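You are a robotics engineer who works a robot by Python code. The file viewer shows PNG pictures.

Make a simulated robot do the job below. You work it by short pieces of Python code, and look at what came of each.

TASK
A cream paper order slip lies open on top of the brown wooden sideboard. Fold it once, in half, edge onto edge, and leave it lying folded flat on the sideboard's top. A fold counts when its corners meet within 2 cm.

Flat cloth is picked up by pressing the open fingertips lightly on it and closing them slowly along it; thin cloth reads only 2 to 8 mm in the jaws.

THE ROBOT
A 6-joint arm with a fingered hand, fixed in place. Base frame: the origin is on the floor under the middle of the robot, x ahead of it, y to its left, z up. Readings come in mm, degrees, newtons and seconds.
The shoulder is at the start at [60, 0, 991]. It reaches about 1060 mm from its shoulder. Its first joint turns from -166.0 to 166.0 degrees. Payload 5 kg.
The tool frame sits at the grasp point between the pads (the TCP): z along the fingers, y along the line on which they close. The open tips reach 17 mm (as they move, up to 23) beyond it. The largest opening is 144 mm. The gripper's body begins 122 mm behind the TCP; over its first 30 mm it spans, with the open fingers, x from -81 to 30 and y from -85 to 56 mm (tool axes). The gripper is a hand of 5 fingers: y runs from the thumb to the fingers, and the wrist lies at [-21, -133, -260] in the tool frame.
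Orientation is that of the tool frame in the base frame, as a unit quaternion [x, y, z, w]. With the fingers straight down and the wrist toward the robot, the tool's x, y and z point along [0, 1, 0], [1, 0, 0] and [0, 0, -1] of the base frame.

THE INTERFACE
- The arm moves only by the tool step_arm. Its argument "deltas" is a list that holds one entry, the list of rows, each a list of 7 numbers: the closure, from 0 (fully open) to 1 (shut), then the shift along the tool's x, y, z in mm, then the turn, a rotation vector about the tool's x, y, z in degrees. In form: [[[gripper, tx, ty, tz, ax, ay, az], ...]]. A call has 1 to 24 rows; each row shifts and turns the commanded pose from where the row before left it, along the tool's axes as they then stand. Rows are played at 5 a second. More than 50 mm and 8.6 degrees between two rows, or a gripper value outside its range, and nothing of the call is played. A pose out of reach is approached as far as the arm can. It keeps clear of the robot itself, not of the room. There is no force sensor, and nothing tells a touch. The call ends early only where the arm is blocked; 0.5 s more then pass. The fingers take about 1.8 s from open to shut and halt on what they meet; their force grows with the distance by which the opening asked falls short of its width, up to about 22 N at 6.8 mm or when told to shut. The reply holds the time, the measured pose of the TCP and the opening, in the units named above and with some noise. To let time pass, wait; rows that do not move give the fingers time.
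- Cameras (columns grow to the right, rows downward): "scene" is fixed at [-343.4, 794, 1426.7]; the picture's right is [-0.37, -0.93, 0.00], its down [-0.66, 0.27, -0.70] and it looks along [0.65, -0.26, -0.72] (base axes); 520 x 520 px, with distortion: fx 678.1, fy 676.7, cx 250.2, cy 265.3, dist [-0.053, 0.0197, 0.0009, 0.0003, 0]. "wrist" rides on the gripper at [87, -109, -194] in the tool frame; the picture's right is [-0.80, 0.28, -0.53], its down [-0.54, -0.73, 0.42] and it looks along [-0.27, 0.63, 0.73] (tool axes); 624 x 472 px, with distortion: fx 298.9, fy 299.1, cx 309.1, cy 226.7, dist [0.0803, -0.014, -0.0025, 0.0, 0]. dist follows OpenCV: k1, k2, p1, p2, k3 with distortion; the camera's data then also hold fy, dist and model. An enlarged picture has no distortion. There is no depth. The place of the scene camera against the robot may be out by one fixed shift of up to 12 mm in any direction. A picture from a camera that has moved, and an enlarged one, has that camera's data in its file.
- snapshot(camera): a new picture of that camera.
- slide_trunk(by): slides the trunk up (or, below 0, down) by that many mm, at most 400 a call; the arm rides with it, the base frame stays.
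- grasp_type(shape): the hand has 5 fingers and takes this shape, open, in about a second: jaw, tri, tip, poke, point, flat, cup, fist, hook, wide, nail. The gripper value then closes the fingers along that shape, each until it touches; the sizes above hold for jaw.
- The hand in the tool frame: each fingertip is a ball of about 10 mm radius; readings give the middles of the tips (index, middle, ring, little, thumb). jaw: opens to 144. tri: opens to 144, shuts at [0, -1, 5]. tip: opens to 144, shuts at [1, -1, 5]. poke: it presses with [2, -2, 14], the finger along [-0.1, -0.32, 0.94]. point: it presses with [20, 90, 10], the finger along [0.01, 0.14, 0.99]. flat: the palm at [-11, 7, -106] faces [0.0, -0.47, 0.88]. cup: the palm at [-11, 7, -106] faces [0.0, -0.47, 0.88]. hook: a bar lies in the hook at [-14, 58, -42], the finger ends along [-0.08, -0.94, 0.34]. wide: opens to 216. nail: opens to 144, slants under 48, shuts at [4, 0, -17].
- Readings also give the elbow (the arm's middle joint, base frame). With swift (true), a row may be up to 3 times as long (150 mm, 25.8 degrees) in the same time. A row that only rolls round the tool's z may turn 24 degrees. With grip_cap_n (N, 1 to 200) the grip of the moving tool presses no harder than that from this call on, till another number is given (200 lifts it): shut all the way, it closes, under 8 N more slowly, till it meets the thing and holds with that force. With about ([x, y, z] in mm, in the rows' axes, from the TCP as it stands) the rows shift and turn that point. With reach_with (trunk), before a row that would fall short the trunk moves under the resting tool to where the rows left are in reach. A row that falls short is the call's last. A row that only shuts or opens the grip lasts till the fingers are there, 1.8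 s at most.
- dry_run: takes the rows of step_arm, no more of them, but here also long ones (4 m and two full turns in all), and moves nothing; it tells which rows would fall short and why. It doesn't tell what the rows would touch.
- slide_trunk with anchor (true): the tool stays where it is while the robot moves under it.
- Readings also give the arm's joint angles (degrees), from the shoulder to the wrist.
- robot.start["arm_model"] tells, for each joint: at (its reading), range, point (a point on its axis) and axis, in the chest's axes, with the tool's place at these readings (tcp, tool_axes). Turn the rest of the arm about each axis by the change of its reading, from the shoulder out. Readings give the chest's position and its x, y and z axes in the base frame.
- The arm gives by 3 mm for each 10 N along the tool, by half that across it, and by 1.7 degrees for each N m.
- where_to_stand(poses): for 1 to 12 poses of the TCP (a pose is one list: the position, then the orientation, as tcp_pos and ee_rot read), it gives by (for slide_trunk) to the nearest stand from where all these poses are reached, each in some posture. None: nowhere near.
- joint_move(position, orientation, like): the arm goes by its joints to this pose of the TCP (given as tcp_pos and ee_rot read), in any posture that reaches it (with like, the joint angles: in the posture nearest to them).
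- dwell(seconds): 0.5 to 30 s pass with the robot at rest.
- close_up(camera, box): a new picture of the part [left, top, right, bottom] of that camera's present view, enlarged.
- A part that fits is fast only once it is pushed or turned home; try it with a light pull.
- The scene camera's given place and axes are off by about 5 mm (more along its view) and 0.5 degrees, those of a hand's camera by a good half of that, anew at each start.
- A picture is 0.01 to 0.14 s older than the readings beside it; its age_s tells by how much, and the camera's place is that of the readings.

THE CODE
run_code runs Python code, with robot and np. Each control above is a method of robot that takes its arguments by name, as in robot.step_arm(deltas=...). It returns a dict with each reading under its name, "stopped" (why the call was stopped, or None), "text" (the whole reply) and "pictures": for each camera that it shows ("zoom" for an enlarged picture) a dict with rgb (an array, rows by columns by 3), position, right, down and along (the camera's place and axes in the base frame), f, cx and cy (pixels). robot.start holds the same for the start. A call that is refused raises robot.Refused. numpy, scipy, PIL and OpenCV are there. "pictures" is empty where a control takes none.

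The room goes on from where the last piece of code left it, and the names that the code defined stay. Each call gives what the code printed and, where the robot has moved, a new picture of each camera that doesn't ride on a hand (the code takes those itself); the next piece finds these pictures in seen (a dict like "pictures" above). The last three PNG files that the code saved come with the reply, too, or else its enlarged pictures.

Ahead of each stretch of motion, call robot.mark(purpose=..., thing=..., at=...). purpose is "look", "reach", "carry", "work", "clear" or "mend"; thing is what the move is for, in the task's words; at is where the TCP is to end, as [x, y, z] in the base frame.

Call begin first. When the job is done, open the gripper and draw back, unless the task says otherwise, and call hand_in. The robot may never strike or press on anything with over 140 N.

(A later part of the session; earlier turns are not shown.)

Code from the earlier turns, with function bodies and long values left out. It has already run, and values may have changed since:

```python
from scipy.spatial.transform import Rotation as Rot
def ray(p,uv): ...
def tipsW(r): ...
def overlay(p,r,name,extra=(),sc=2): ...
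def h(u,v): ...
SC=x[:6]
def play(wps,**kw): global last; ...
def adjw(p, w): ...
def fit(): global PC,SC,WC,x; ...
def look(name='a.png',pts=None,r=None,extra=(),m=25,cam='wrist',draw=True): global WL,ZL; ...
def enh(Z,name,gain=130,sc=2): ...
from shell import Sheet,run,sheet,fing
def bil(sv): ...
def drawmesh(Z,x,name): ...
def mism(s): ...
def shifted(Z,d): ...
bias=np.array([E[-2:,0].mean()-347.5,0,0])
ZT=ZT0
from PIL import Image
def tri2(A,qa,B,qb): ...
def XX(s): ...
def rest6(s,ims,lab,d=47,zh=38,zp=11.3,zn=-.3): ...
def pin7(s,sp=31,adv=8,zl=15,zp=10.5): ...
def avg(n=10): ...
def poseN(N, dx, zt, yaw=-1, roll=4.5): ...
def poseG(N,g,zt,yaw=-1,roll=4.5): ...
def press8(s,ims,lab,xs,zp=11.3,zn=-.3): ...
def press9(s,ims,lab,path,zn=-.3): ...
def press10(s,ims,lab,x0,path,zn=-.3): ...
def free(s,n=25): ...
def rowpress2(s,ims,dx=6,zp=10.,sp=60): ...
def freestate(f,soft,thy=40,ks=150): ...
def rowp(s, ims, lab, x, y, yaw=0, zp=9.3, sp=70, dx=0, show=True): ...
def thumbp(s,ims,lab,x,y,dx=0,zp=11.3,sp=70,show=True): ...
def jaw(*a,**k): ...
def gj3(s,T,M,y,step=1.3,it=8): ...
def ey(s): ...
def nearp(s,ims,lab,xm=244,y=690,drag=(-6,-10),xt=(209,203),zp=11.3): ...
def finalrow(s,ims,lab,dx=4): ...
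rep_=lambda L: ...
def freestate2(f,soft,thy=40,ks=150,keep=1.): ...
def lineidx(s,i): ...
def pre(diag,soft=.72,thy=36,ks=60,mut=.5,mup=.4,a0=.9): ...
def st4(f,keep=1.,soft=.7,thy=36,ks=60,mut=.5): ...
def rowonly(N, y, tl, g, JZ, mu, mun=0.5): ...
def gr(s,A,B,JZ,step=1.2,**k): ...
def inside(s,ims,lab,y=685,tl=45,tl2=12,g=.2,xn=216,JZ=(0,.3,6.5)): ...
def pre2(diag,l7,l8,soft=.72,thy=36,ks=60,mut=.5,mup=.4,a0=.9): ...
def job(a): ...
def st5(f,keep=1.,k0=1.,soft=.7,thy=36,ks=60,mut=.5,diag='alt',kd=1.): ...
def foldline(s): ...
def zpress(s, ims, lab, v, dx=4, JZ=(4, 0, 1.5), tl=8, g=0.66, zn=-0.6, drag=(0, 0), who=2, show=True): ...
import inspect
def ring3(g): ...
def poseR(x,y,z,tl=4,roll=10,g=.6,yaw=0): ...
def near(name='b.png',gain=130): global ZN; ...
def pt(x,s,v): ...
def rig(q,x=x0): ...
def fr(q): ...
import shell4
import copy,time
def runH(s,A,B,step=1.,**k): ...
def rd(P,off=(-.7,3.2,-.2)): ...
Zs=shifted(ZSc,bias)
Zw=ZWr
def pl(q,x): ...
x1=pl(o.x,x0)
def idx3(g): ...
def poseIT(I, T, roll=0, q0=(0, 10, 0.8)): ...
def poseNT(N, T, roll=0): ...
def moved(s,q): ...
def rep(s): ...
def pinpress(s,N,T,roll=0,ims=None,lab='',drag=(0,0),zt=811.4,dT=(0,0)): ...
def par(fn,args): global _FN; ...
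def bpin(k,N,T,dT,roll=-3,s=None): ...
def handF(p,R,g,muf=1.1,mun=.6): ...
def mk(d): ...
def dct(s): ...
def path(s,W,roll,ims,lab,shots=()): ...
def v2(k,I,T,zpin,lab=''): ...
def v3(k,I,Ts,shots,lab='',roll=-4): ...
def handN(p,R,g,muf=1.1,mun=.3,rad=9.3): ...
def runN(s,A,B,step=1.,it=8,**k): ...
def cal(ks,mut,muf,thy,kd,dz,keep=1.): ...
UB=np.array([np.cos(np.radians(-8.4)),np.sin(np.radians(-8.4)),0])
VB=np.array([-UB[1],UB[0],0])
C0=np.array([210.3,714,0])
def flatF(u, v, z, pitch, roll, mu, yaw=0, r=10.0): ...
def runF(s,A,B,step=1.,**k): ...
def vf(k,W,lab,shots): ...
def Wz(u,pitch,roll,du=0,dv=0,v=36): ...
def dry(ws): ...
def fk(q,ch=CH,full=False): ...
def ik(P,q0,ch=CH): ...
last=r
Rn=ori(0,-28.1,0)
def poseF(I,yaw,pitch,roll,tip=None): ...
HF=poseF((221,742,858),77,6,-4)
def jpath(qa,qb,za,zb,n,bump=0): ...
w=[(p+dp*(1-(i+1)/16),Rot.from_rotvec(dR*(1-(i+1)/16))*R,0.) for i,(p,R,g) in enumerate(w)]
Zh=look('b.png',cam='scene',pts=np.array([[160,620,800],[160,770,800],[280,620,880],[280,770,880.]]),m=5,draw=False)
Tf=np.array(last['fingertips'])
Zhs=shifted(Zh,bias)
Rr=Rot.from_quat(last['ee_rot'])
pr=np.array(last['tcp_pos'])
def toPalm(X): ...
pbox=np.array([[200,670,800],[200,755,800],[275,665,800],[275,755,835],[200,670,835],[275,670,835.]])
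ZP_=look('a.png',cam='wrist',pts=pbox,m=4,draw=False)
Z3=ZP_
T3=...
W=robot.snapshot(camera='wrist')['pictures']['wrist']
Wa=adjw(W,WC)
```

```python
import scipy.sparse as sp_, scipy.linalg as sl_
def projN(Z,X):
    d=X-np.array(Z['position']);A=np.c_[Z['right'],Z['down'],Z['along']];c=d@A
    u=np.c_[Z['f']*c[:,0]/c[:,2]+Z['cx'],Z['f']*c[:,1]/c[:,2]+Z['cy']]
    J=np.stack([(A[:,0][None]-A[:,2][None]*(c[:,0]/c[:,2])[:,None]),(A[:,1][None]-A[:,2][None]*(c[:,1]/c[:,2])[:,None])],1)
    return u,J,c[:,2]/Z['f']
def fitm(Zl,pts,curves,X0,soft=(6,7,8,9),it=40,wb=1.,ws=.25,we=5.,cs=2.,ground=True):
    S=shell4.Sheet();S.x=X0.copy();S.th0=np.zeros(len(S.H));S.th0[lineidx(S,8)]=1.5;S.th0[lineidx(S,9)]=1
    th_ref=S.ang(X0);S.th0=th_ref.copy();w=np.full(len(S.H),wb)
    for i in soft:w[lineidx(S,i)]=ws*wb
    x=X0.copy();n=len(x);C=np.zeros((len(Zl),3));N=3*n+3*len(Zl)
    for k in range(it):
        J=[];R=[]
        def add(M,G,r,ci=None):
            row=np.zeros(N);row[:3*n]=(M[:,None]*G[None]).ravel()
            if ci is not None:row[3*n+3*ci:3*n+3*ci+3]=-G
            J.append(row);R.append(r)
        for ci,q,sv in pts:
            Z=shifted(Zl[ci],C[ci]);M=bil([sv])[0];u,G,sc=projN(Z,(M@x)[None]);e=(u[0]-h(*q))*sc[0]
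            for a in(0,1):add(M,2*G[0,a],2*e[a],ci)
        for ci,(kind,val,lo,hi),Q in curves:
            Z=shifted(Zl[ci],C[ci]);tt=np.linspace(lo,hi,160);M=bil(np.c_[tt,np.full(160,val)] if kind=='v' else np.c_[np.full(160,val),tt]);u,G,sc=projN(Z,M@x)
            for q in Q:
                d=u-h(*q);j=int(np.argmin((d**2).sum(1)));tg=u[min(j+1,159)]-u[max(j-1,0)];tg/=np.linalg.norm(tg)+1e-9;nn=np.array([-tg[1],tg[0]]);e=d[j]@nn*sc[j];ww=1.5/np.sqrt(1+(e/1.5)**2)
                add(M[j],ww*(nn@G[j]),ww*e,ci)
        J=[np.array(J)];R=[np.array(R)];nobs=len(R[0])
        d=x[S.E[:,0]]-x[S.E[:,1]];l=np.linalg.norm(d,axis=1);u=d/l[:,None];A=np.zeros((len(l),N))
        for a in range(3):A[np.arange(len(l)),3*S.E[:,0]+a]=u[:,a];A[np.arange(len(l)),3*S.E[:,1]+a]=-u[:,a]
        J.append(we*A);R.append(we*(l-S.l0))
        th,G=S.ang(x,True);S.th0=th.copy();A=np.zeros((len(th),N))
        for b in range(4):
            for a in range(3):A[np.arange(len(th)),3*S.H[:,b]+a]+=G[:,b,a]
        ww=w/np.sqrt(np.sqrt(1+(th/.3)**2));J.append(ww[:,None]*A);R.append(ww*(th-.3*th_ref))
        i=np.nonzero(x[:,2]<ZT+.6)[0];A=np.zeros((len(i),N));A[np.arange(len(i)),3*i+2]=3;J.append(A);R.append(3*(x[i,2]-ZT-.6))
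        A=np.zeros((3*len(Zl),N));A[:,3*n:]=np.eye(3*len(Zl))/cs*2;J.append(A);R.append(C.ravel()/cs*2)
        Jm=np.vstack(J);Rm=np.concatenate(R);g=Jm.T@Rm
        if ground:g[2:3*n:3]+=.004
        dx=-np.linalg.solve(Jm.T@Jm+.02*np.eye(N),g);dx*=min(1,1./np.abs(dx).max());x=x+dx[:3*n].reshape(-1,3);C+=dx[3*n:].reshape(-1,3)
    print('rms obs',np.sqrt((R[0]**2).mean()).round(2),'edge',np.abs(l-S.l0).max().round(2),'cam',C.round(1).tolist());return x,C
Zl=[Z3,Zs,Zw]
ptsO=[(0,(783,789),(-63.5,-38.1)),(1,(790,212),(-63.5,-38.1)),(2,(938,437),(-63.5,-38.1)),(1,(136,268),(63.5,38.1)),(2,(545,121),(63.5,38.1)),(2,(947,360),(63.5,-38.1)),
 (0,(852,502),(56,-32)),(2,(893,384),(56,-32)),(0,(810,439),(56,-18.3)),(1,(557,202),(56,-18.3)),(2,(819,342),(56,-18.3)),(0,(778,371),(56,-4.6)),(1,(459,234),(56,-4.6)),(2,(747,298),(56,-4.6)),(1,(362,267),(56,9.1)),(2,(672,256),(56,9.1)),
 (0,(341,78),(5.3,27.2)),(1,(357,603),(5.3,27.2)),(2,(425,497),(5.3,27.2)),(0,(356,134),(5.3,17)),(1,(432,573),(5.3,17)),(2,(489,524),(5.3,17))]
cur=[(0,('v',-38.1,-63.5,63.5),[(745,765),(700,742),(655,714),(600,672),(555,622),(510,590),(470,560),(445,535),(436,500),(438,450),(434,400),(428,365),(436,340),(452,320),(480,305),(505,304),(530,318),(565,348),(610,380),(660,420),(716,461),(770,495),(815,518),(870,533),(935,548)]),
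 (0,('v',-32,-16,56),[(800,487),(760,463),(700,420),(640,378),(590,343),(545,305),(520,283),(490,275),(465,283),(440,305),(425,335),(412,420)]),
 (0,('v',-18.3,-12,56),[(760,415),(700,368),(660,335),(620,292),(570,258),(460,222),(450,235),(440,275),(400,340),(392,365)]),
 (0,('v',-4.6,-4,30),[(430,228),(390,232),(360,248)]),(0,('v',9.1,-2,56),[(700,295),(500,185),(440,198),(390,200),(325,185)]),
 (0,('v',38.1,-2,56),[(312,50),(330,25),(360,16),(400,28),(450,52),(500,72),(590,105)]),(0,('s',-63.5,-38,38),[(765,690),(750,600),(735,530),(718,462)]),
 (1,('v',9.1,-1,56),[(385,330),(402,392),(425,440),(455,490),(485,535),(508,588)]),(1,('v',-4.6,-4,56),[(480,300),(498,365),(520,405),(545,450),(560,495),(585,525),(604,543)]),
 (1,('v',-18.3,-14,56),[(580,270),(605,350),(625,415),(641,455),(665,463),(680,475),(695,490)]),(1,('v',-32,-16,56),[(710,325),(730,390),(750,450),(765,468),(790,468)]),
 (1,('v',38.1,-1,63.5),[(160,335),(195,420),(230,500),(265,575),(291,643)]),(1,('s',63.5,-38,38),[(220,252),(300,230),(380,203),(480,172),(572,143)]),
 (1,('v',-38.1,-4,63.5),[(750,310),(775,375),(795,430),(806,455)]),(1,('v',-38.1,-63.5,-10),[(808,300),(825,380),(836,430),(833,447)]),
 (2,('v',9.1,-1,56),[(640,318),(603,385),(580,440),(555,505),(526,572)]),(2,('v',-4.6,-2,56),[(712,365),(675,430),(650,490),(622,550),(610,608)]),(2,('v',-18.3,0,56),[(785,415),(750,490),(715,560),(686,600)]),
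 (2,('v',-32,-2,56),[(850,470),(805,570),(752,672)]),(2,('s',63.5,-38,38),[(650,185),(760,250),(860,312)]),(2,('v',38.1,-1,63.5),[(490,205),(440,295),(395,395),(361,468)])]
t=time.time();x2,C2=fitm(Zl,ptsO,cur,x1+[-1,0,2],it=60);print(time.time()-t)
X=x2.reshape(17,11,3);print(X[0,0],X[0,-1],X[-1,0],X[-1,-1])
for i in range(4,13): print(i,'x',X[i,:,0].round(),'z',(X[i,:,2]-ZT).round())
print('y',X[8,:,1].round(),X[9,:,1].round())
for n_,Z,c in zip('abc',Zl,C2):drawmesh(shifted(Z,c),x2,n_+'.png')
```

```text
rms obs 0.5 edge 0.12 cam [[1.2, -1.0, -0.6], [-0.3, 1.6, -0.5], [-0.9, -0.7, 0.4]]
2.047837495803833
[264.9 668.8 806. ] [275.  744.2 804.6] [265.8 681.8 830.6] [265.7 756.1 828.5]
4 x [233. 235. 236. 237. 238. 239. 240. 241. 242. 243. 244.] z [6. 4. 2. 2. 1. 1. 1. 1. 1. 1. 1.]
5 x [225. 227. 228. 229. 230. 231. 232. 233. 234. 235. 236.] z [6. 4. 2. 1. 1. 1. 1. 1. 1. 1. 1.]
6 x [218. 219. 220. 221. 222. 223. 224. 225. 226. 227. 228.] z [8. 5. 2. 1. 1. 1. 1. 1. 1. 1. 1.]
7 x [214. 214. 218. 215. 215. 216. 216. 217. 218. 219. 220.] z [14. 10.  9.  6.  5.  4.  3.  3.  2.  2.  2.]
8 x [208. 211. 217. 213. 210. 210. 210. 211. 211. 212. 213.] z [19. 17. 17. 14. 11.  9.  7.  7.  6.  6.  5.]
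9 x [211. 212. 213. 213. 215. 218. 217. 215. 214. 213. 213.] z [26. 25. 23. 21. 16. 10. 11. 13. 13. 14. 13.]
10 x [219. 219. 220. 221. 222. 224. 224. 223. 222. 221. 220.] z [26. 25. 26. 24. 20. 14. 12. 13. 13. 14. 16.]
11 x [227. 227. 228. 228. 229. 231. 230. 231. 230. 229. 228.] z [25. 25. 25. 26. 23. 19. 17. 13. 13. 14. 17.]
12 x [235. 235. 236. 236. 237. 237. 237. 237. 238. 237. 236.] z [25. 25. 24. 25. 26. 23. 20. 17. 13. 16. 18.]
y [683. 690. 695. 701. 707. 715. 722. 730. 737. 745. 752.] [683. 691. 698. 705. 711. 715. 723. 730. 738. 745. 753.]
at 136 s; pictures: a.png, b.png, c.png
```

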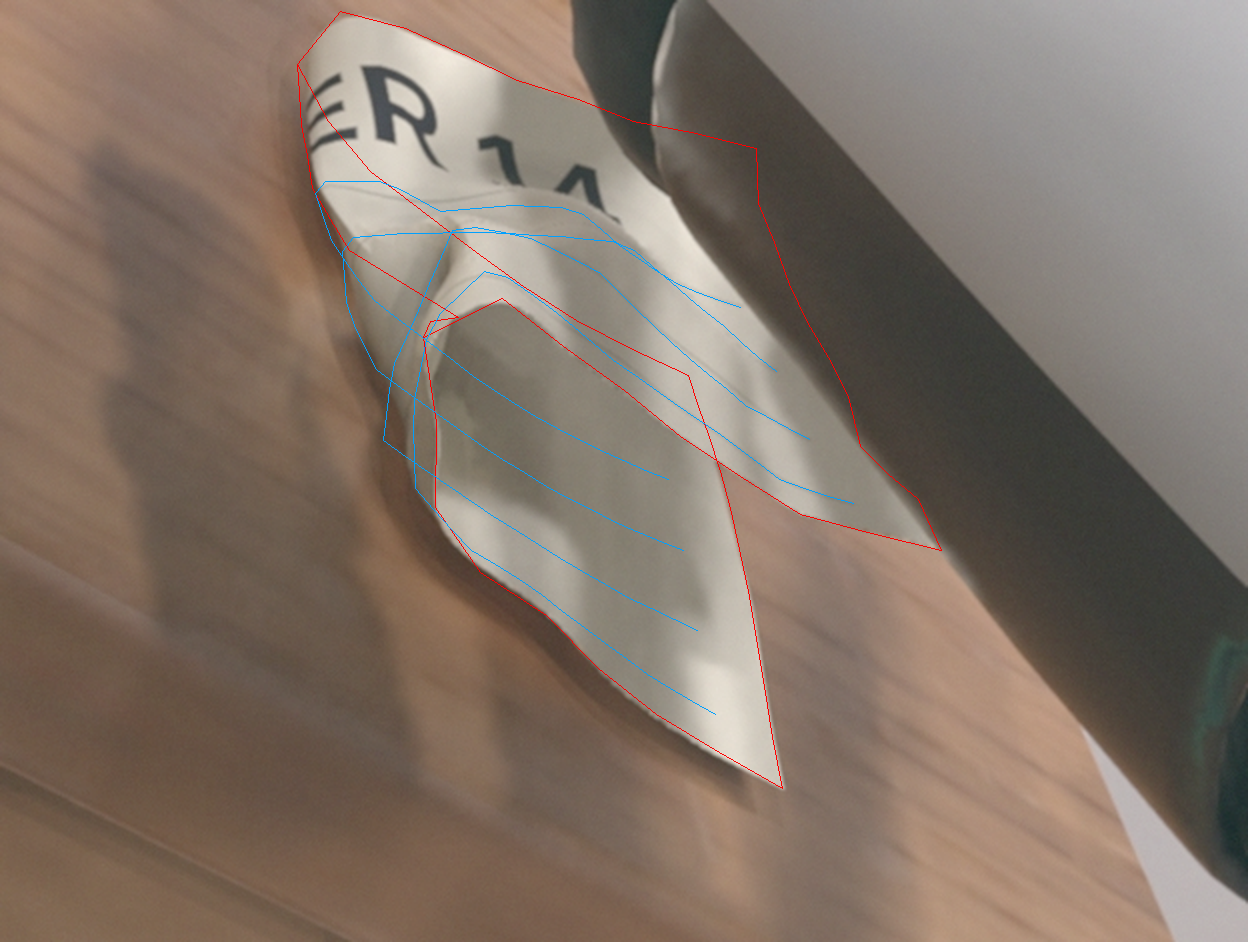

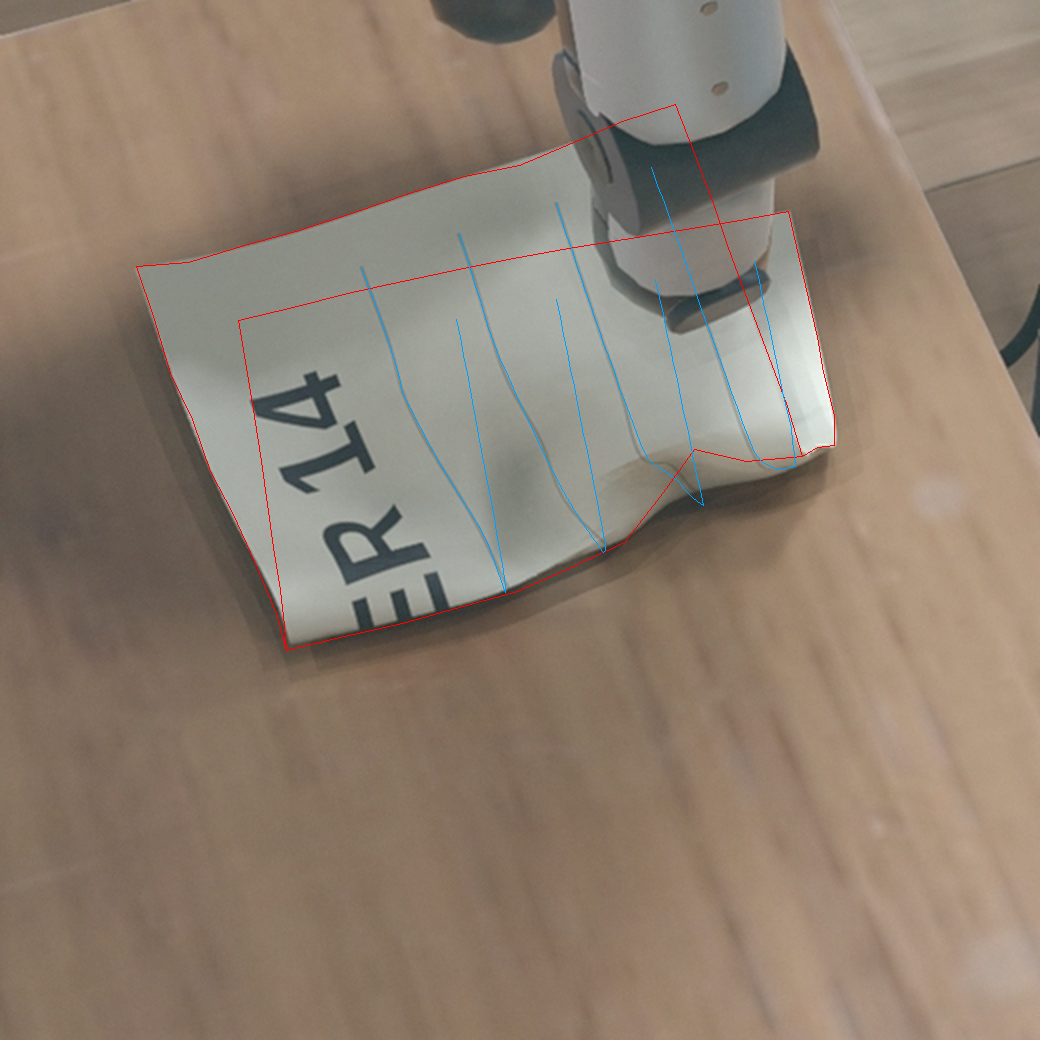

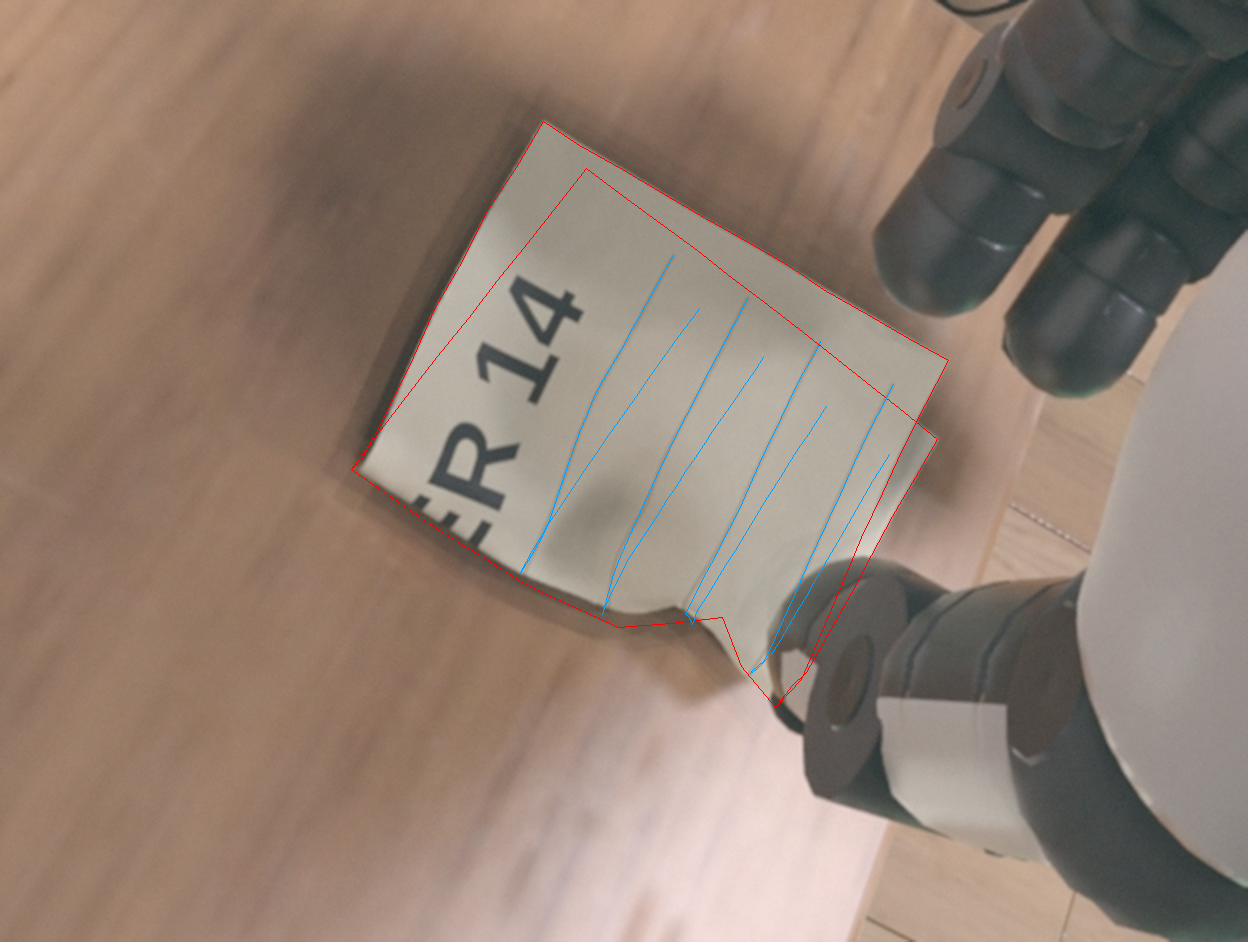

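```python
class O_:pass
f2=O_();f2.x=x2
MD={}
for k,(ks,mut,muf,thy,diag) in {'D':(8,.3,.8,36,'alt'),'E':(30,.5,1.,36,'alt'),'F':(16,.4,1.,26,'one'),'G':(5,.5,1.2,30,'one')}.items():
    try:s=st5(f2,keep=1.,ks=ks,mut=mut,thy=thy,diag=diag)
    except Exception as e:print(e);s=st5(f2,keep=1.,ks=ks,mut=mut,thy=thy)
    s.muf=muf;free(s,10);MD[k]=dct(s);print(k,rep(s))
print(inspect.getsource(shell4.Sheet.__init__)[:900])
Rni=Rn.inv()
FG=[[(104.3,16.9,95.8),(80.5,14.6,99.5),(45,11.2,103.5),(-15,5.5,108.5)],[(118.6,-17,95.5),(95,-16.8,99.3),(57,-16.5,103.3),(-10,-16,108.5)],[(106.6,-46.2,95.4),(83,-44.5,99.3),(47,-41.5,103.3),(-14,-37,108.5)]]
FGt=[Rni.apply(np.array(f)) for f in FG]
def handP(p,R,g,mu):
    F=[]
    for f in FGt:
        P=p+R.apply(f)-[0,0,ZT]
        for a,b,r in((P[0],P[1],9.),(P[1],P[2],9.6),(P[2],P[3],10.5)):
            L=np.linalg.norm(b-a);F.append((a,(b-a)/L,r,mu,L))
    return F
def poseU(u,v,z,yaw,pitch,roll):
    return poseF(C0+u*UB+v*VB+[0,0,ZT+9+z],yaw,pitch,roll)
X=x2.reshape(17,11,3);UB=X[0,3:].mean(0)-X[5,3:].mean(0);UB[2]=0;UB/=np.linalg.norm(UB);VB=np.array([-UB[1],UB[0],0]);C0=X[3,5]-UB*5*7.94;C0[2]=0;print(UB,np.degrees(np.arctan2(VB[1],VB[0])),C0)
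def runP(s,A,B,step=1.,it=8):
    A=np.array(A,float);B=np.array(B,float);n=int(max(np.abs(B-A)[:3].max(),np.abs(B-A)[3:].max()*.9)/step)+2
    for i in range(1,n+1):s.step(handP(*poseU(*(A+(B-A)*i/n)),s.muf),it)
def vp(k,W,lab,shots=()):
    s=mk(MD[k]) if isinstance(k,str) else mk(k);ims=[];s.F=None;s.v=0*s.x;lab=(k if isinstance(k,str) else '')+lab
    for i in range(1,len(W)):
        runP(s,W[i-1],W[i])
        if i in shots:print(lab,i,rep(s));ims.append(s.draw(lab+' %d'%i))
    B=np.array(W[-1],float);e=np.array([0,0,1.,0,0,0]);runP(s,B,B+8*e,1.3);runP(s,B+8*e,B+32*e,3.5);free(s,12);print(lab,'free',rep(s),mism(s));ims.append(s.draw('free'))
    return dct(s),ims
def Wp(u,v,yaw,p0,r0,z=1.8):
    z0=max(14,28-(v+38)*np.sin(np.radians(p0+6)));return [(u,v,z0+6,yaw,p0,r0),(u,v,z,yaw,p0,r0),(u,v,z,yaw,0,-1)]
t=time.time()
V=[(8,10,80,14,-12),(8,25,80,12,-12),(8,0,80,20,-14)]
res=par(vp,[(k,Wp(*a),' '+str(a),(1,2)) for a in V for k in 'DEFG'])
sheet(sum([r[1] for r in res],[]),'a.png',6);print(time.time()-t)
```

```text
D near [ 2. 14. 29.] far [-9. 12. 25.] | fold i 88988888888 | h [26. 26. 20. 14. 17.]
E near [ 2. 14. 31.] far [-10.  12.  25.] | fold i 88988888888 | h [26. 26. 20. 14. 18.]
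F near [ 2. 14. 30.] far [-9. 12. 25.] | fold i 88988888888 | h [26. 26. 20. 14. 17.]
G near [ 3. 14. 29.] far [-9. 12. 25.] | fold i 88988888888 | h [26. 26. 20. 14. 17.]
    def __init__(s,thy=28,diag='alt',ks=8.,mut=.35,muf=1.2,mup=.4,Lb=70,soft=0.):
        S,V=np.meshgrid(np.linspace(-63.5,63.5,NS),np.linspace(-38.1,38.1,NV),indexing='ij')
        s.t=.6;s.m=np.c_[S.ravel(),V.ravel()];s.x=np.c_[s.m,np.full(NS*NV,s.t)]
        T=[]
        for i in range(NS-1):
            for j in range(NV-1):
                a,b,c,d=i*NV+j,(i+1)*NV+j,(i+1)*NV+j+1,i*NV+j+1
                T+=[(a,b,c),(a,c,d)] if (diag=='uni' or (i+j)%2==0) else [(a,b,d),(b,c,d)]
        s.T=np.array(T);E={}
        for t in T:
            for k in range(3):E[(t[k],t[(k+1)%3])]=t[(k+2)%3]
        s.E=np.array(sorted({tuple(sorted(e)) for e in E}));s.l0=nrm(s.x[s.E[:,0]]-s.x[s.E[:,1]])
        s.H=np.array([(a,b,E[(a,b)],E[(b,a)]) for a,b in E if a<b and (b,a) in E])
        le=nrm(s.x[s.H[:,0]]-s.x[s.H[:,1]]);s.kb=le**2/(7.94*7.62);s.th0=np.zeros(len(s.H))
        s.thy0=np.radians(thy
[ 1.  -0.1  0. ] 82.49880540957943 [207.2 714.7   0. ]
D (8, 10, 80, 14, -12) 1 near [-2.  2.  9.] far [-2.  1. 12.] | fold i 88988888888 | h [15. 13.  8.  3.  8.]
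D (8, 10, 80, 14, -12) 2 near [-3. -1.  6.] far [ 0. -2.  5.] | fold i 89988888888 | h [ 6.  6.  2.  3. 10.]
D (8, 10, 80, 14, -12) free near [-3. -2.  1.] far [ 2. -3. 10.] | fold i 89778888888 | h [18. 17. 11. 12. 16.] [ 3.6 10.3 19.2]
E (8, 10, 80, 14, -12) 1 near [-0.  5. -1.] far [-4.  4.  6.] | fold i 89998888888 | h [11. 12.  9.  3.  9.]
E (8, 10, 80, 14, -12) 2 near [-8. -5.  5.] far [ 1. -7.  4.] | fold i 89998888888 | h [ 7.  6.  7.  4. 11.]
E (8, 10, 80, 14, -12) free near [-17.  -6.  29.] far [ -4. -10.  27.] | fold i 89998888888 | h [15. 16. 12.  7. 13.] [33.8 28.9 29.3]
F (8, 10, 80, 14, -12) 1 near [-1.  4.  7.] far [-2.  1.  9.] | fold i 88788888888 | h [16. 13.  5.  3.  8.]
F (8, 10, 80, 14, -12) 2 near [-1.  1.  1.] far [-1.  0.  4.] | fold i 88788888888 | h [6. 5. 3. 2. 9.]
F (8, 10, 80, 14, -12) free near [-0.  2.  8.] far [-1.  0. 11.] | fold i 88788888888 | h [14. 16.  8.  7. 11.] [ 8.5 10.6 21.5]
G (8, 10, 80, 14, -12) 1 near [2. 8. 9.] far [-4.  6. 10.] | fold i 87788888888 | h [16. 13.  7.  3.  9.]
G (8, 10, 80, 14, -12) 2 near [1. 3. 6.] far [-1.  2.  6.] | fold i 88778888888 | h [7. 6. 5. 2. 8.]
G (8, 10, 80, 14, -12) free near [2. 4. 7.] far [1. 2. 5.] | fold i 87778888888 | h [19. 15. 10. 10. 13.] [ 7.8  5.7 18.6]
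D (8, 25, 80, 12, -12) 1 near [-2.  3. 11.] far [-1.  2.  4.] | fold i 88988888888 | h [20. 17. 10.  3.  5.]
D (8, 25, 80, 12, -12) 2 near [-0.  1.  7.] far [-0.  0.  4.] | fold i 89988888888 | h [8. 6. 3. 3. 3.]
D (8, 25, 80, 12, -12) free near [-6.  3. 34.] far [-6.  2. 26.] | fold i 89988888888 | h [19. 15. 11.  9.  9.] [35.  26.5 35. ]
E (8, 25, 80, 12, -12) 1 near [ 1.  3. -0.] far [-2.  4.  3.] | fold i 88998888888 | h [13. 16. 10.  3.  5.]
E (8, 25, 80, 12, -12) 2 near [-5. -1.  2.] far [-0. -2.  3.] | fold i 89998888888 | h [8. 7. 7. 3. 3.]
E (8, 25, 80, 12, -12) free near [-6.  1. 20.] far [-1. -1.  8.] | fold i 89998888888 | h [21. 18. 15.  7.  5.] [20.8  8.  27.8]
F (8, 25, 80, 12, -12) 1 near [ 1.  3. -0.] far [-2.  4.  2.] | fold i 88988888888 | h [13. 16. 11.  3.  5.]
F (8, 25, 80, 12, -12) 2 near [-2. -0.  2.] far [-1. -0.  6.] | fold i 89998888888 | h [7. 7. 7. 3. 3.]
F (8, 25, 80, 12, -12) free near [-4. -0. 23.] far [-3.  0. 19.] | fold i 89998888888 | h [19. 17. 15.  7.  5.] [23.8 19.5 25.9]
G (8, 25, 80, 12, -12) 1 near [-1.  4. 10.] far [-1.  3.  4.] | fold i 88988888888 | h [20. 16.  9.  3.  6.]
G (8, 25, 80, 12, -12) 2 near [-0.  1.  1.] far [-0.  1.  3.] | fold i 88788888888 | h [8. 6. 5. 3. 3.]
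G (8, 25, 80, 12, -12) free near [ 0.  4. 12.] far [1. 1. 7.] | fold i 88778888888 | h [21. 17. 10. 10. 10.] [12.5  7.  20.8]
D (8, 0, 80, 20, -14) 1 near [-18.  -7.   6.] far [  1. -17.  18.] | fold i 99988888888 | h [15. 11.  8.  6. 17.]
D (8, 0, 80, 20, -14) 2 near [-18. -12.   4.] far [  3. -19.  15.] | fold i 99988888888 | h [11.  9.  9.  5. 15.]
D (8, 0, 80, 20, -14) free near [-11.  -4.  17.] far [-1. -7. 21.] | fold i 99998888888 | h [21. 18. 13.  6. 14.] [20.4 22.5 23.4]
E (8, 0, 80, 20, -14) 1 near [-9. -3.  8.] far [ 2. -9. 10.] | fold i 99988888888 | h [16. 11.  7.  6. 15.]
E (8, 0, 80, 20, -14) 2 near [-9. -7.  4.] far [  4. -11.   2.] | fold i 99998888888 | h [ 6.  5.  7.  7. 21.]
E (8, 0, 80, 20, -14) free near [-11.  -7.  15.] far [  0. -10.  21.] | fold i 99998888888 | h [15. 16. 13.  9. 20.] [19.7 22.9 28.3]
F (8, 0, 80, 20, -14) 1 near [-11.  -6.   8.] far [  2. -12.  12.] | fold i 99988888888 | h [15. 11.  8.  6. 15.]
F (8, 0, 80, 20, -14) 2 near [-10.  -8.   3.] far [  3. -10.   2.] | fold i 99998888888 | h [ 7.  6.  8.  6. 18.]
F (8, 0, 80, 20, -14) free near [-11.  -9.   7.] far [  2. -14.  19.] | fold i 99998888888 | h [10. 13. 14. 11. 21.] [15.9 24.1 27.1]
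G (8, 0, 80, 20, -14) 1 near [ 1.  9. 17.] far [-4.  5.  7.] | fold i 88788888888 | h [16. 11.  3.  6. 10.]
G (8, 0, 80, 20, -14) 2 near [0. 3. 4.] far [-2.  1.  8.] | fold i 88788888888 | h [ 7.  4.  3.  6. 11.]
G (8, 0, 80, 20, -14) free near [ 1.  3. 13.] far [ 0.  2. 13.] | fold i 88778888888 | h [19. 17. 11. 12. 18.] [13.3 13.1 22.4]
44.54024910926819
at 136 s; pictures: a.png
```

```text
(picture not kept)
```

```python
def poseU(u,v,z,yaw,pitch,roll):
    P=poseF(C0+u*UB+v*VB+[0,0,ZT+9+z],yaw,pitch,roll)
    zz=(P[0]+P[1].apply(Tf[:3]))[:,2];return P[0]+[0,0,zz[0]-zz.min()],P[1],0.
def metr(s):
    X=XX(s);u=X[0,5]-X[4,5];u[2]=0;u/=np.linalg.norm(u)
    L=min(np.linalg.norm(X[i,0]-X[i,-1]) for i in(7,8,9));m=mism(s);return np.round([76.2-L,m[0],m[1],m[2]],1)
def Ws(c):
    u,v,yaw,p0,r0,d1,d2,du,dv=c;z=1.8;z0=max(14,28-(v+38)*np.sin(np.radians(p0+6)))
    return [(u-du,v-dv,z0+6,yaw,p0,r0),(u,v,z,yaw,p0,r0),(u,v,z,yaw+d1,p0*.5,r0*.7),(u,v,z,yaw+d2,0,-1)]
def ev(k,c):
    s=mk(MD[k]);s.F=None;s.v=0*s.x;W=Ws(c)
    for i in range(1,len(W)):runP(s,W[i-1],W[i],1.3,7)
    m1=metr(s);r1=rep(s)
    B=np.array(W[-1],float);e=np.array([0,0,1.,0,0,0]);runP(s,B,B+8*e,1.6,7);runP(s,B+8*e,B+30*e,5,7);free(s,8)
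    return k,c,m1,metr(s),r1,rep(s),dct(s)
def samp(rng):
    p0=rng.uniform(8,28);r0=-rng.uniform(0,min(16,p0*1.2));d1=rng.uniform(-12,12)
    return tuple(np.round([rng.uniform(6,14),rng.uniform(0,38),rng.uniform(70,90),p0,r0,d1,d1*rng.uniform(-.3,1.3),rng.uniform(-6,6),rng.uniform(-8,2)]).tolist())
rng=np.random.default_rng(1);RES=[];t=time.time()
while time.time()-t<200:
    RES+=[r for r in par(ev,[('F',samp(rng)) for _ in range(2)]) if r]
print(len(RES))
for r in sorted(RES,key=lambda r:r[2][0])[:22]:print(r[1],r[2],r[3],r[5])
```

```text
78
(8.0, 13.0, 78.0, 24.0, -5.0, 5.0, 0.0, -6.0, -0.0) [ 0.9 11.8 10.3  8.2] [ 1.6 12.6 12.6 14.9] near [ 6. 10.  4.] far [-5.  8.  8.] | fold i 88888888888 | h [15. 12.  8.  6. 10.]
(8.0, 4.0, 85.0, 20.0, -4.0, -6.0, -4.0, 1.0, -8.0) [ 1.1 14.5 12.5  9.8] [ 1.6 15.  14.1 14.9] near [ 7. 12.  5.] far [-5.  9.  9.] | fold i 77888888888 | h [15. 12.  9.  7. 11.]
(8.0, 13.0, 81.0, 21.0, -6.0, 4.0, 2.0, -5.0, 2.0) [ 1.1 14.6 11.8  8.2] [ 1.6 13.5 13.4 15. ] near [ 6. 11.  4.] far [-5.  9.  8.] | fold i 88888888888 | h [15. 12.  8.  7. 10.]
(6.0, 2.0, 89.0, 21.0, -11.0, -8.0, -6.0, 5.0, -5.0) [ 1.4  8.2  8.1 10. ] [ 2.4 12.  12.  14.6] near [ 4. 10.  5.] far [-6.  8.  7.] | fold i 88888888888 | h [15. 11.  8.  7. 11.]
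(7.0, 18.0, 78.0, 26.0, -8.0, -5.0, -3.0, -0.0, -8.0) [ 1.5  8.6  6.4 11.5] [ 1.2  7.4  8.7 15.7] near [3. 4. 5.] far [-1.  3.  8.] | fold i 88888888888 | h [16. 13.  9.  5.  8.]
(12.0, 33.0, 71.0, 10.0, -2.0, 12.0, 9.0, -1.0, -4.0) [ 1.5 24.7 18.5 10.6] [ 2.6 22.3 17.7 15.3] near [12. 18.  5.] far [-8. 15.  6.] | fold i 77778888888 | h [15. 14. 10. 10. 13.]
(9.0, 21.0, 77.0, 23.0, -8.0, 7.0, 7.0, 5.0, -2.0) [ 1.5 13.1  9.6  8.1] [ 1.  10.2 11.2 13.4] near [6. 7. 4.] far [-2.  6. 10.] | fold i 88888888888 | h [13. 11.  9.  5.  9.]
(14.0, 31.0, 76.0, 17.0, -4.0, 4.0, 0.0, 3.0, -1.0) [ 1.5 22.  15.6  8.3] [ 2.2 21.5 15.7 14.1] near [13. 17.  5.] far [-5. 13.  6.] | fold i 77777888888 | h [14. 13.  9.  9. 11.]
(12.0, 19.0, 72.0, 23.0, -10.0, 10.0, 5.0, -3.0, -7.0) [ 1.6 21.  15.6  8.8] [ 1.8 18.  15.5 12.7] near [11. 13.  5.] far [-3. 10. 11.] | fold i 77777888888 | h [12. 11. 10.  8. 12.]
(6.0, 15.0, 81.0, 27.0, -7.0, 8.0, 6.0, -3.0, -4.0) [ 1.6 12.3 10.1 10.4] [ 1.6 10.  13.4 13.4] near [6. 8. 3.] far [-3.  6. 12.] | fold i 88888888888 | h [12. 11.  9.  6. 13.]
(8.0, 18.0, 90.0, 12.0, -4.0, 6.0, 7.0, 3.0, -3.0) [ 1.8 20.2 12.6 13.8] [ 1.6 14.7 15.7 15.3] near [ 9. 11.  4.] far [-3.  8. 13.] | fold i 77778888888 | h [12. 11. 10.  6. 11.]
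(9.0, 23.0, 80.0, 11.0, -5.0, 1.0, 0.0, 2.0, -5.0) [ 2.3 14.8  9.2  9.2] [ 3.  16.3 10.9 16.5] near [10. 11.  5.] far [-1.  9.  6.] | fold i 77777888888 | h [16. 14.  9.  8. 11.]
(13.0, 36.0, 70.0, 27.0, -13.0, 4.0, -0.0, -2.0, -7.0) [ 2.4 22.9 15.9 15.3] [ 3.9 27.6 16.2 19.3] near [11. 20. 16.] far [-8. 14.  1.] | fold i 77778888888 | h [19. 16. 10. 10. 13.]
(11.0, 23.0, 71.0, 10.0, -6.0, -10.0, -10.0, 3.0, 1.0) [ 2.4  8.1  8.4 17. ] [ 3.6 10.3  5.9 21.4] near [ 1.  4. 10.] far [-0.  2.  5.] | fold i 87788888888 | h [21. 18. 11.  6.  8.]
(9.0, 10.0, 77.0, 25.0, -2.0, 9.0, 11.0, 5.0, -7.0) [ 2.4 22.8 18.8 10.2] [ 2.5 22.5 17.4 15. ] near [11. 18.  7.] far [-8. 14.  5.] | fold i 77788888888 | h [15. 12.  9.  9. 13.]
(10.0, 18.0, 81.0, 12.0, -3.0, -0.0, -0.0, 3.0, -5.0) [ 2.5 16.8 12.  10.2] [ 3.5 18.4 13.3 16.2] near [12. 13.  5.] far [-2. 10.  8.] | fold i 77777888888 | h [16. 13.  9.  8. 12.]
(9.0, 19.0, 70.0, 15.0, -10.0, -3.0, -1.0, 6.0, -5.0) [ 3.6  7.9  9.2 18.9] [ 4.6 17.9  5.2 24.4] near [-2.  3. 17.] far [-0.  1.  5.] | fold i 89988888888 | h [24. 19. 12.  5.  7.]
(10.0, 4.0, 82.0, 14.0, -3.0, 11.0, 11.0, 1.0, 1.0) [ 4.  26.4 21.5 19.4] [ 4.5 29.7 23.9 18.4] near [15. 24.  7.] far [-9. 19. 12.] | fold i 77777788888 | h [13.  7.  9. 13. 18.]
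(6.0, 10.0, 78.0, 22.0, -3.0, -2.0, 0.0, 2.0, -4.0) [ 4.4 12.9 12.4 16.4] [ 3.4 15.9 11.  20. ] near [ 6. 11. 10.] far [-5.  8.  6.] | fold i 77888888888 | h [20. 15.  8.  7. 10.]
(12.0, 6.0, 74.0, 17.0, -0.0, -7.0, -1.0, 1.0, 0.0) [ 4.4 26.5 21.6 19.5] [ 4.2 30.4 24.  18.2] near [16. 25.  8.] far [-9. 19. 11.] | fold i 77777788888 | h [14.  8.  9. 13. 18.]
(9.0, 29.0, 71.0, 20.0, -13.0, 3.0, 1.0, -2.0, -3.0) [ 4.6 12.9 11.3 13. ] [ 5.  13.1 11.5 20.1] near [ 5. 11.  6.] far [-5.  9.  5.] | fold i 87778888888 | h [20. 18. 10. 10. 14.]
(7.0, 2.0, 74.0, 27.0, -10.0, 2.0, -0.0, 6.0, -8.0) [ 4.7 11.3 18.3 17.1] [ 3.7 17.2 11.9 21.7] near [ 5. 12. 11.] far [-6.  9.  4.] | fold i 77888888888 | h [22. 17. 11.  8. 10.]
at 136 s; pictures: none, as the robot has not moved
```

```python
s=st5(f2,keep=1.,ks=12,mut=.3,thy=32,diag='uni');s.muf=1.1;free(s,10);MD['H']=dct(s)
cands=[(8,13,78,24,-5,5,0,-6,0),(8,4,85,20,-4,-6,-4,1,-8),(8,13,81,21,-6,4,2,-5,2),(7,18,78,26,-8,-5,-3,0,-8),(9,21,77,23,-8,7,7,5,-2),(8,15,80,24,-6,0,0,0,-5),(6,15,81,27,-7,8,6,-3,-4),(9,23,80,11,-5,1,0,2,-5),(12,19,72,23,-10,10,5,-3,-7),(9,16,80,22,-4,3,2,0,-5)]
t=time.time();R2=[]
for c in cands:
    rr=par(ev,[(k,c) for k in 'DEGH']);R2+=rr;print(c)
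    for r in rr:print('   ',r[0],r[2],r[3],r[5])
print(time.time()-t)
```

```text
(8, 13, 78, 24, -5, 5, 0, -6, 0)
    D [ 0.9 10.3  9.5  8.2] [ 1.6 10.3 11.5 14.5] near [4. 9. 4.] far [-5.  7.  8.] | fold i 88888888888 | h [15. 11.  8.  7. 10.]
    E [ 8.  18.1 14.8 17.1] [ 5.1 19.2 13.8 16.4] near [12. 14.  5.] far [-3. 11.  8.] | fold i 77777888888 | h [16. 13.  9.  8. 15.]
    G [ 1.8 14.8 13.8 10. ] [ 1.8 13.4 13.7 15.1] near [ 6. 11.  4.] far [-6. 10.  8.] | fold i 88888888888 | h [15. 12.  8.  7. 10.]
    H [ 1.5 19.1 17.2  9.2] [ 1.5 15.4 17.6 13.8] near [ 7. 13.  3.] far [-7. 10. 13.] | fold i 78888888888 | h [14. 11.  9.  8. 12.]
(8, 4, 85, 20, -4, -6, -4, 1, -8)
    D [ 1.2 19.1 16.1  9.2] [ 1.6 19.6 16.7 13.5] near [10. 16.  5.] far [-8. 13.  7.] | fold i 77788888888 | h [13. 12. 10.  9. 13.]
    E [ 2.7 17.7 15.1  9.1] [ 4.8 18.4 14.3 17.2] near [10. 15.  5.] far [-6. 12.  5.] | fold i 77778888888 | h [17. 14. 10. 11. 17.]
    G [ 2.1 19.3 15.6 10.2] [ 2.6 19.  15.7 16.6] near [ 9. 15.  6.] far [-7. 12.  7.] | fold i 77788888888 | h [17. 14.  9.  9. 12.]
    H [ 7.8  9.5 14.4 11.1] [ 9.9 54.1 28.2 50.8] near [-16.  13.  50.] far [-8.  8. 26.] | fold i 99998888888 | h [23. 21. 15. 11. 12.]
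(8, 13, 81, 21, -6, 4, 2, -5, 2)
    D [1.3 8.9 8.7 9.3] [ 1.5  9.3 11.3 14.1] near [4. 8. 3.] far [-4.  6.  8.] | fold i 88888888888 | h [14. 11.  8.  6. 10.]
    E [ 1.  17.3 14.1  7.8] [ 1.2 17.1 16.3 13.9] near [ 9. 14.  4.] far [-6. 11. 10.] | fold i 77788888888 | h [14. 12.  9.  9. 12.]
    G [ 1.8 16.5 14.7 10.5] [ 1.6 14.7 14.3 15. ] near [ 7. 12.  4.] far [-6. 10.  8.] | fold i 78888888888 | h [15. 12.  9.  7. 10.]
    H [ 1.4 20.9 18.3  8.9] [ 1.4 17.3 19.  14.2] near [ 8. 15.  3.] far [-7. 12. 13.] | fold i 77888888888 | h [13. 11.  8.  8. 12.]
(7, 18, 78, 26, -8, -5, -3, 0, -8)
    D [ 1.3  7.5  6.4 11.6] [ 1.2  7.   8.4 15.8] near [2. 5. 5.] far [-2.  4.  7.] | fold i 88888888888 | h [16. 13.  8.  5.  7.]
    E [16.   4.4  4.8 10.8] [11.1 12.5  6.5 24.9] near [-2.  3. 12.] far [-0. -0.  6.] | fold i 89988888888 | h [22. 20. 14.  7.  9.]
    G [ 6.4 11.  10.  10.3] [ 5.3  7.1  8.  18.9] near [4. 6. 2.] far [-1.  5.  6.] | fold i 87778888888 | h [16. 17. 11.  8. 11.]
    H [ 6.6 15.8 10.9 10.7] [ 5.1 14.1  3.7 23.4] near [-6.  0. 13.] far [ 0. -1.  4.] | fold i 99988888888 | h [23. 20. 16.  8.  8.]
(9, 21, 77, 23, -8, 7, 7, 5, -2)
    D [ 2.3 14.3 10.8 11.1] [ 1.1  9.4 10.  15.8] near [4. 7. 5.] far [-2.  6.  8.] | fold i 88888888888 | h [16. 13.  9.  6.  8.]
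    E [ 2.3 16.1 11.7 11.1] [ 3.4 16.8 11.5 17.1] near [10. 12.  6.] far [-2.  9.  7.] | fold i 77777888888 | h [17. 14.  9.  8. 12.]
    G [ 1.4 15.  11.8  8.3] [ 0.8 11.1 13.2 13.8] near [6. 9. 3.] far [-2.  7. 11.] | fold i 88888888888 | h [14. 12. 10.  7. 10.]
    H [ 2.8 14.  10.5 12.3] [ 1.3 10.2 10.8 16.5] near [5. 7. 5.] far [-2.  6.  9.] | fold i 88888888888 | h [17. 14.  9.  7.  9.]
(8, 15, 80, 24, -6, 0, 0, 0, -5)
    D [ 2.1 13.9 10.7  8.6] [ 1.6 11.5 11.4 14.7] near [5. 9. 5.] far [-4.  7.  8.] | fold i 88888888888 | h [15. 12.  8.  6.  9.]
    E [15.   7.1  4.2  9.8] [11.1 19.5 18.  32.2] near [-7.  2. 18.] far [-3. -0. 18.] | fold i 89998888888 | h [20. 19. 14.  7. 12.]
    G [ 8.7 11.7 12.   9.1] [ 8.5 12.2  9.9 18.5] near [6. 9. 7.] far [-0.  7.  7.] | fold i 87777888888 | h [16. 19. 13. 11. 14.]
    H [ 7.5  6.1 11.1 10.5] [ 8.9 59.9 51.8 55.8] near [-25.   6.  54.] far [-17.   5.  49.] | fold i 99998888888 | h [20. 21. 19. 16. 18.]
(6, 15, 81, 27, -7, 8, 6, -3, -4)
    D [ 1.3 10.7  9.1  8.9] [ 1.3  9.7 11.8 13.4] near [4. 8. 3.] far [-4.  7.  9.] | fold i 88888888888 | h [13. 11.  8.  6. 10.]
    E [ 3.7 15.9 11.7 10.3] [ 4.4 19.8 12.7 19. ] near [ 4.  6. 18.] far [-2.  5. 12.] | fold i 87788888888 | h [16. 17. 14.  8. 12.]
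    G [ 3.6 24.6 18.9 12.3] [ 3.1 21.3 17.6 15. ] near [13. 17.  1.] far [-5. 13. 10.] | fold i 77777888888 | h [13. 13. 11.  8. 15.]
    H [ 3.6 20.  16.3  8.6] [ 3.4 25.4 15.5 16.2] near [12. 18. 13.] far [-5. 13.  6.] | fold i 77777888888 | h [16. 14. 11.  8. 13.]
(9, 23, 80, 11, -5, 1, 0, 2, -5)
    D [ 1.7 13.9  8.4  8.6] [ 3.2 13.5  9.1 16.6] near [9. 8. 6.] far [0. 6. 7.] | fold i 77778888888 | h [17. 14.  9.  9. 10.]
    E [14.9  5.1  2.9 10.8] [10.4 11.   6.6 25.2] near [-3.  1. 10.] far [-0. -0.  7.] | fold i 89998888888 | h [23. 20. 14.  7. 10.]
    G [ 4.8 12.   8.8  9. ] [ 4.  17.  12.9 16.5] near [11. 12.  5.] far [-0. 10.  8.] | fold i 77777788888 | h [16. 16. 13. 11. 14.]
    H [ 7.4  3.3  6.2 10.1] [13.2 68.8 66.1 64. ] near [-30.   9.  62.] far [-29.   8.  59.] | fold i 99998888888 | h [23. 25. 24. 20. 19.]
(12, 19, 72, 23, -10, 10, 5, -3, -7)
    D [ 1.1 17.5 14.5  8.8] [ 1.8 16.6 15.6 14.6] near [ 7. 14.  4.] far [-8. 12.  7.] | fold i 77888888888 | h [15. 12.  9.  8. 10.]
    E [ 7.4 13.7 12.   9.5] [ 5.3 15.2 11.  17.8] near [ 5.  9. 11.] far [-5.  7.  7.] | fold i 87788888888 | h [16. 17. 12. 10. 14.]
    G [ 1.4 23.7 18.4  8.7] [ 1.4 21.7 19.7 13.1] near [11. 19.  2.] far [-9. 15.  9.] | fold i 77778888888 | h [13. 12. 10. 10. 11.]
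    H [ 1.7 26.8 20.6  9.2] [ 2.3 21.8 18.3 14.3] near [12. 18.  3.] far [-7. 15.  8.] | fold i 77778888888 | h [14. 14. 10. 10. 13.]
(9, 16, 80, 22, -4, 3, 2, 0, -5)
    D [ 1.3 15.4 11.7  8.2] [ 0.9 13.  14.1 13.6] near [ 7. 11.  3.] far [-4.  9. 10.] | fold i 78888888888 | h [14. 11.  9.  8. 11.]
    E [15.3  8.7  5.9  9.4] [10.  34.  21.3 35.7] near [-6.  4. 33.] far [-5.  2. 21.] | fold i 89998888888 | h [20. 17. 15.  9.  9.]
    G [ 4.1 16.6 13.7  9.4] [ 4.  19.4 15.2 14.8] near [12. 15.  2.] far [-2. 12.  9.] | fold i 77777788888 | h [14. 15. 11. 10. 15.]
    H [ 5.7 15.4 14.5  9. ] [ 4.2 24.  13.2 17. ] near [11. 16. 14.] far [-3. 12.  5.] | fold i 77777888888 | h [17. 15. 11.  9. 13.]
103.39524745941162
at 136 s; pictures: none, as the robot has not moved
```

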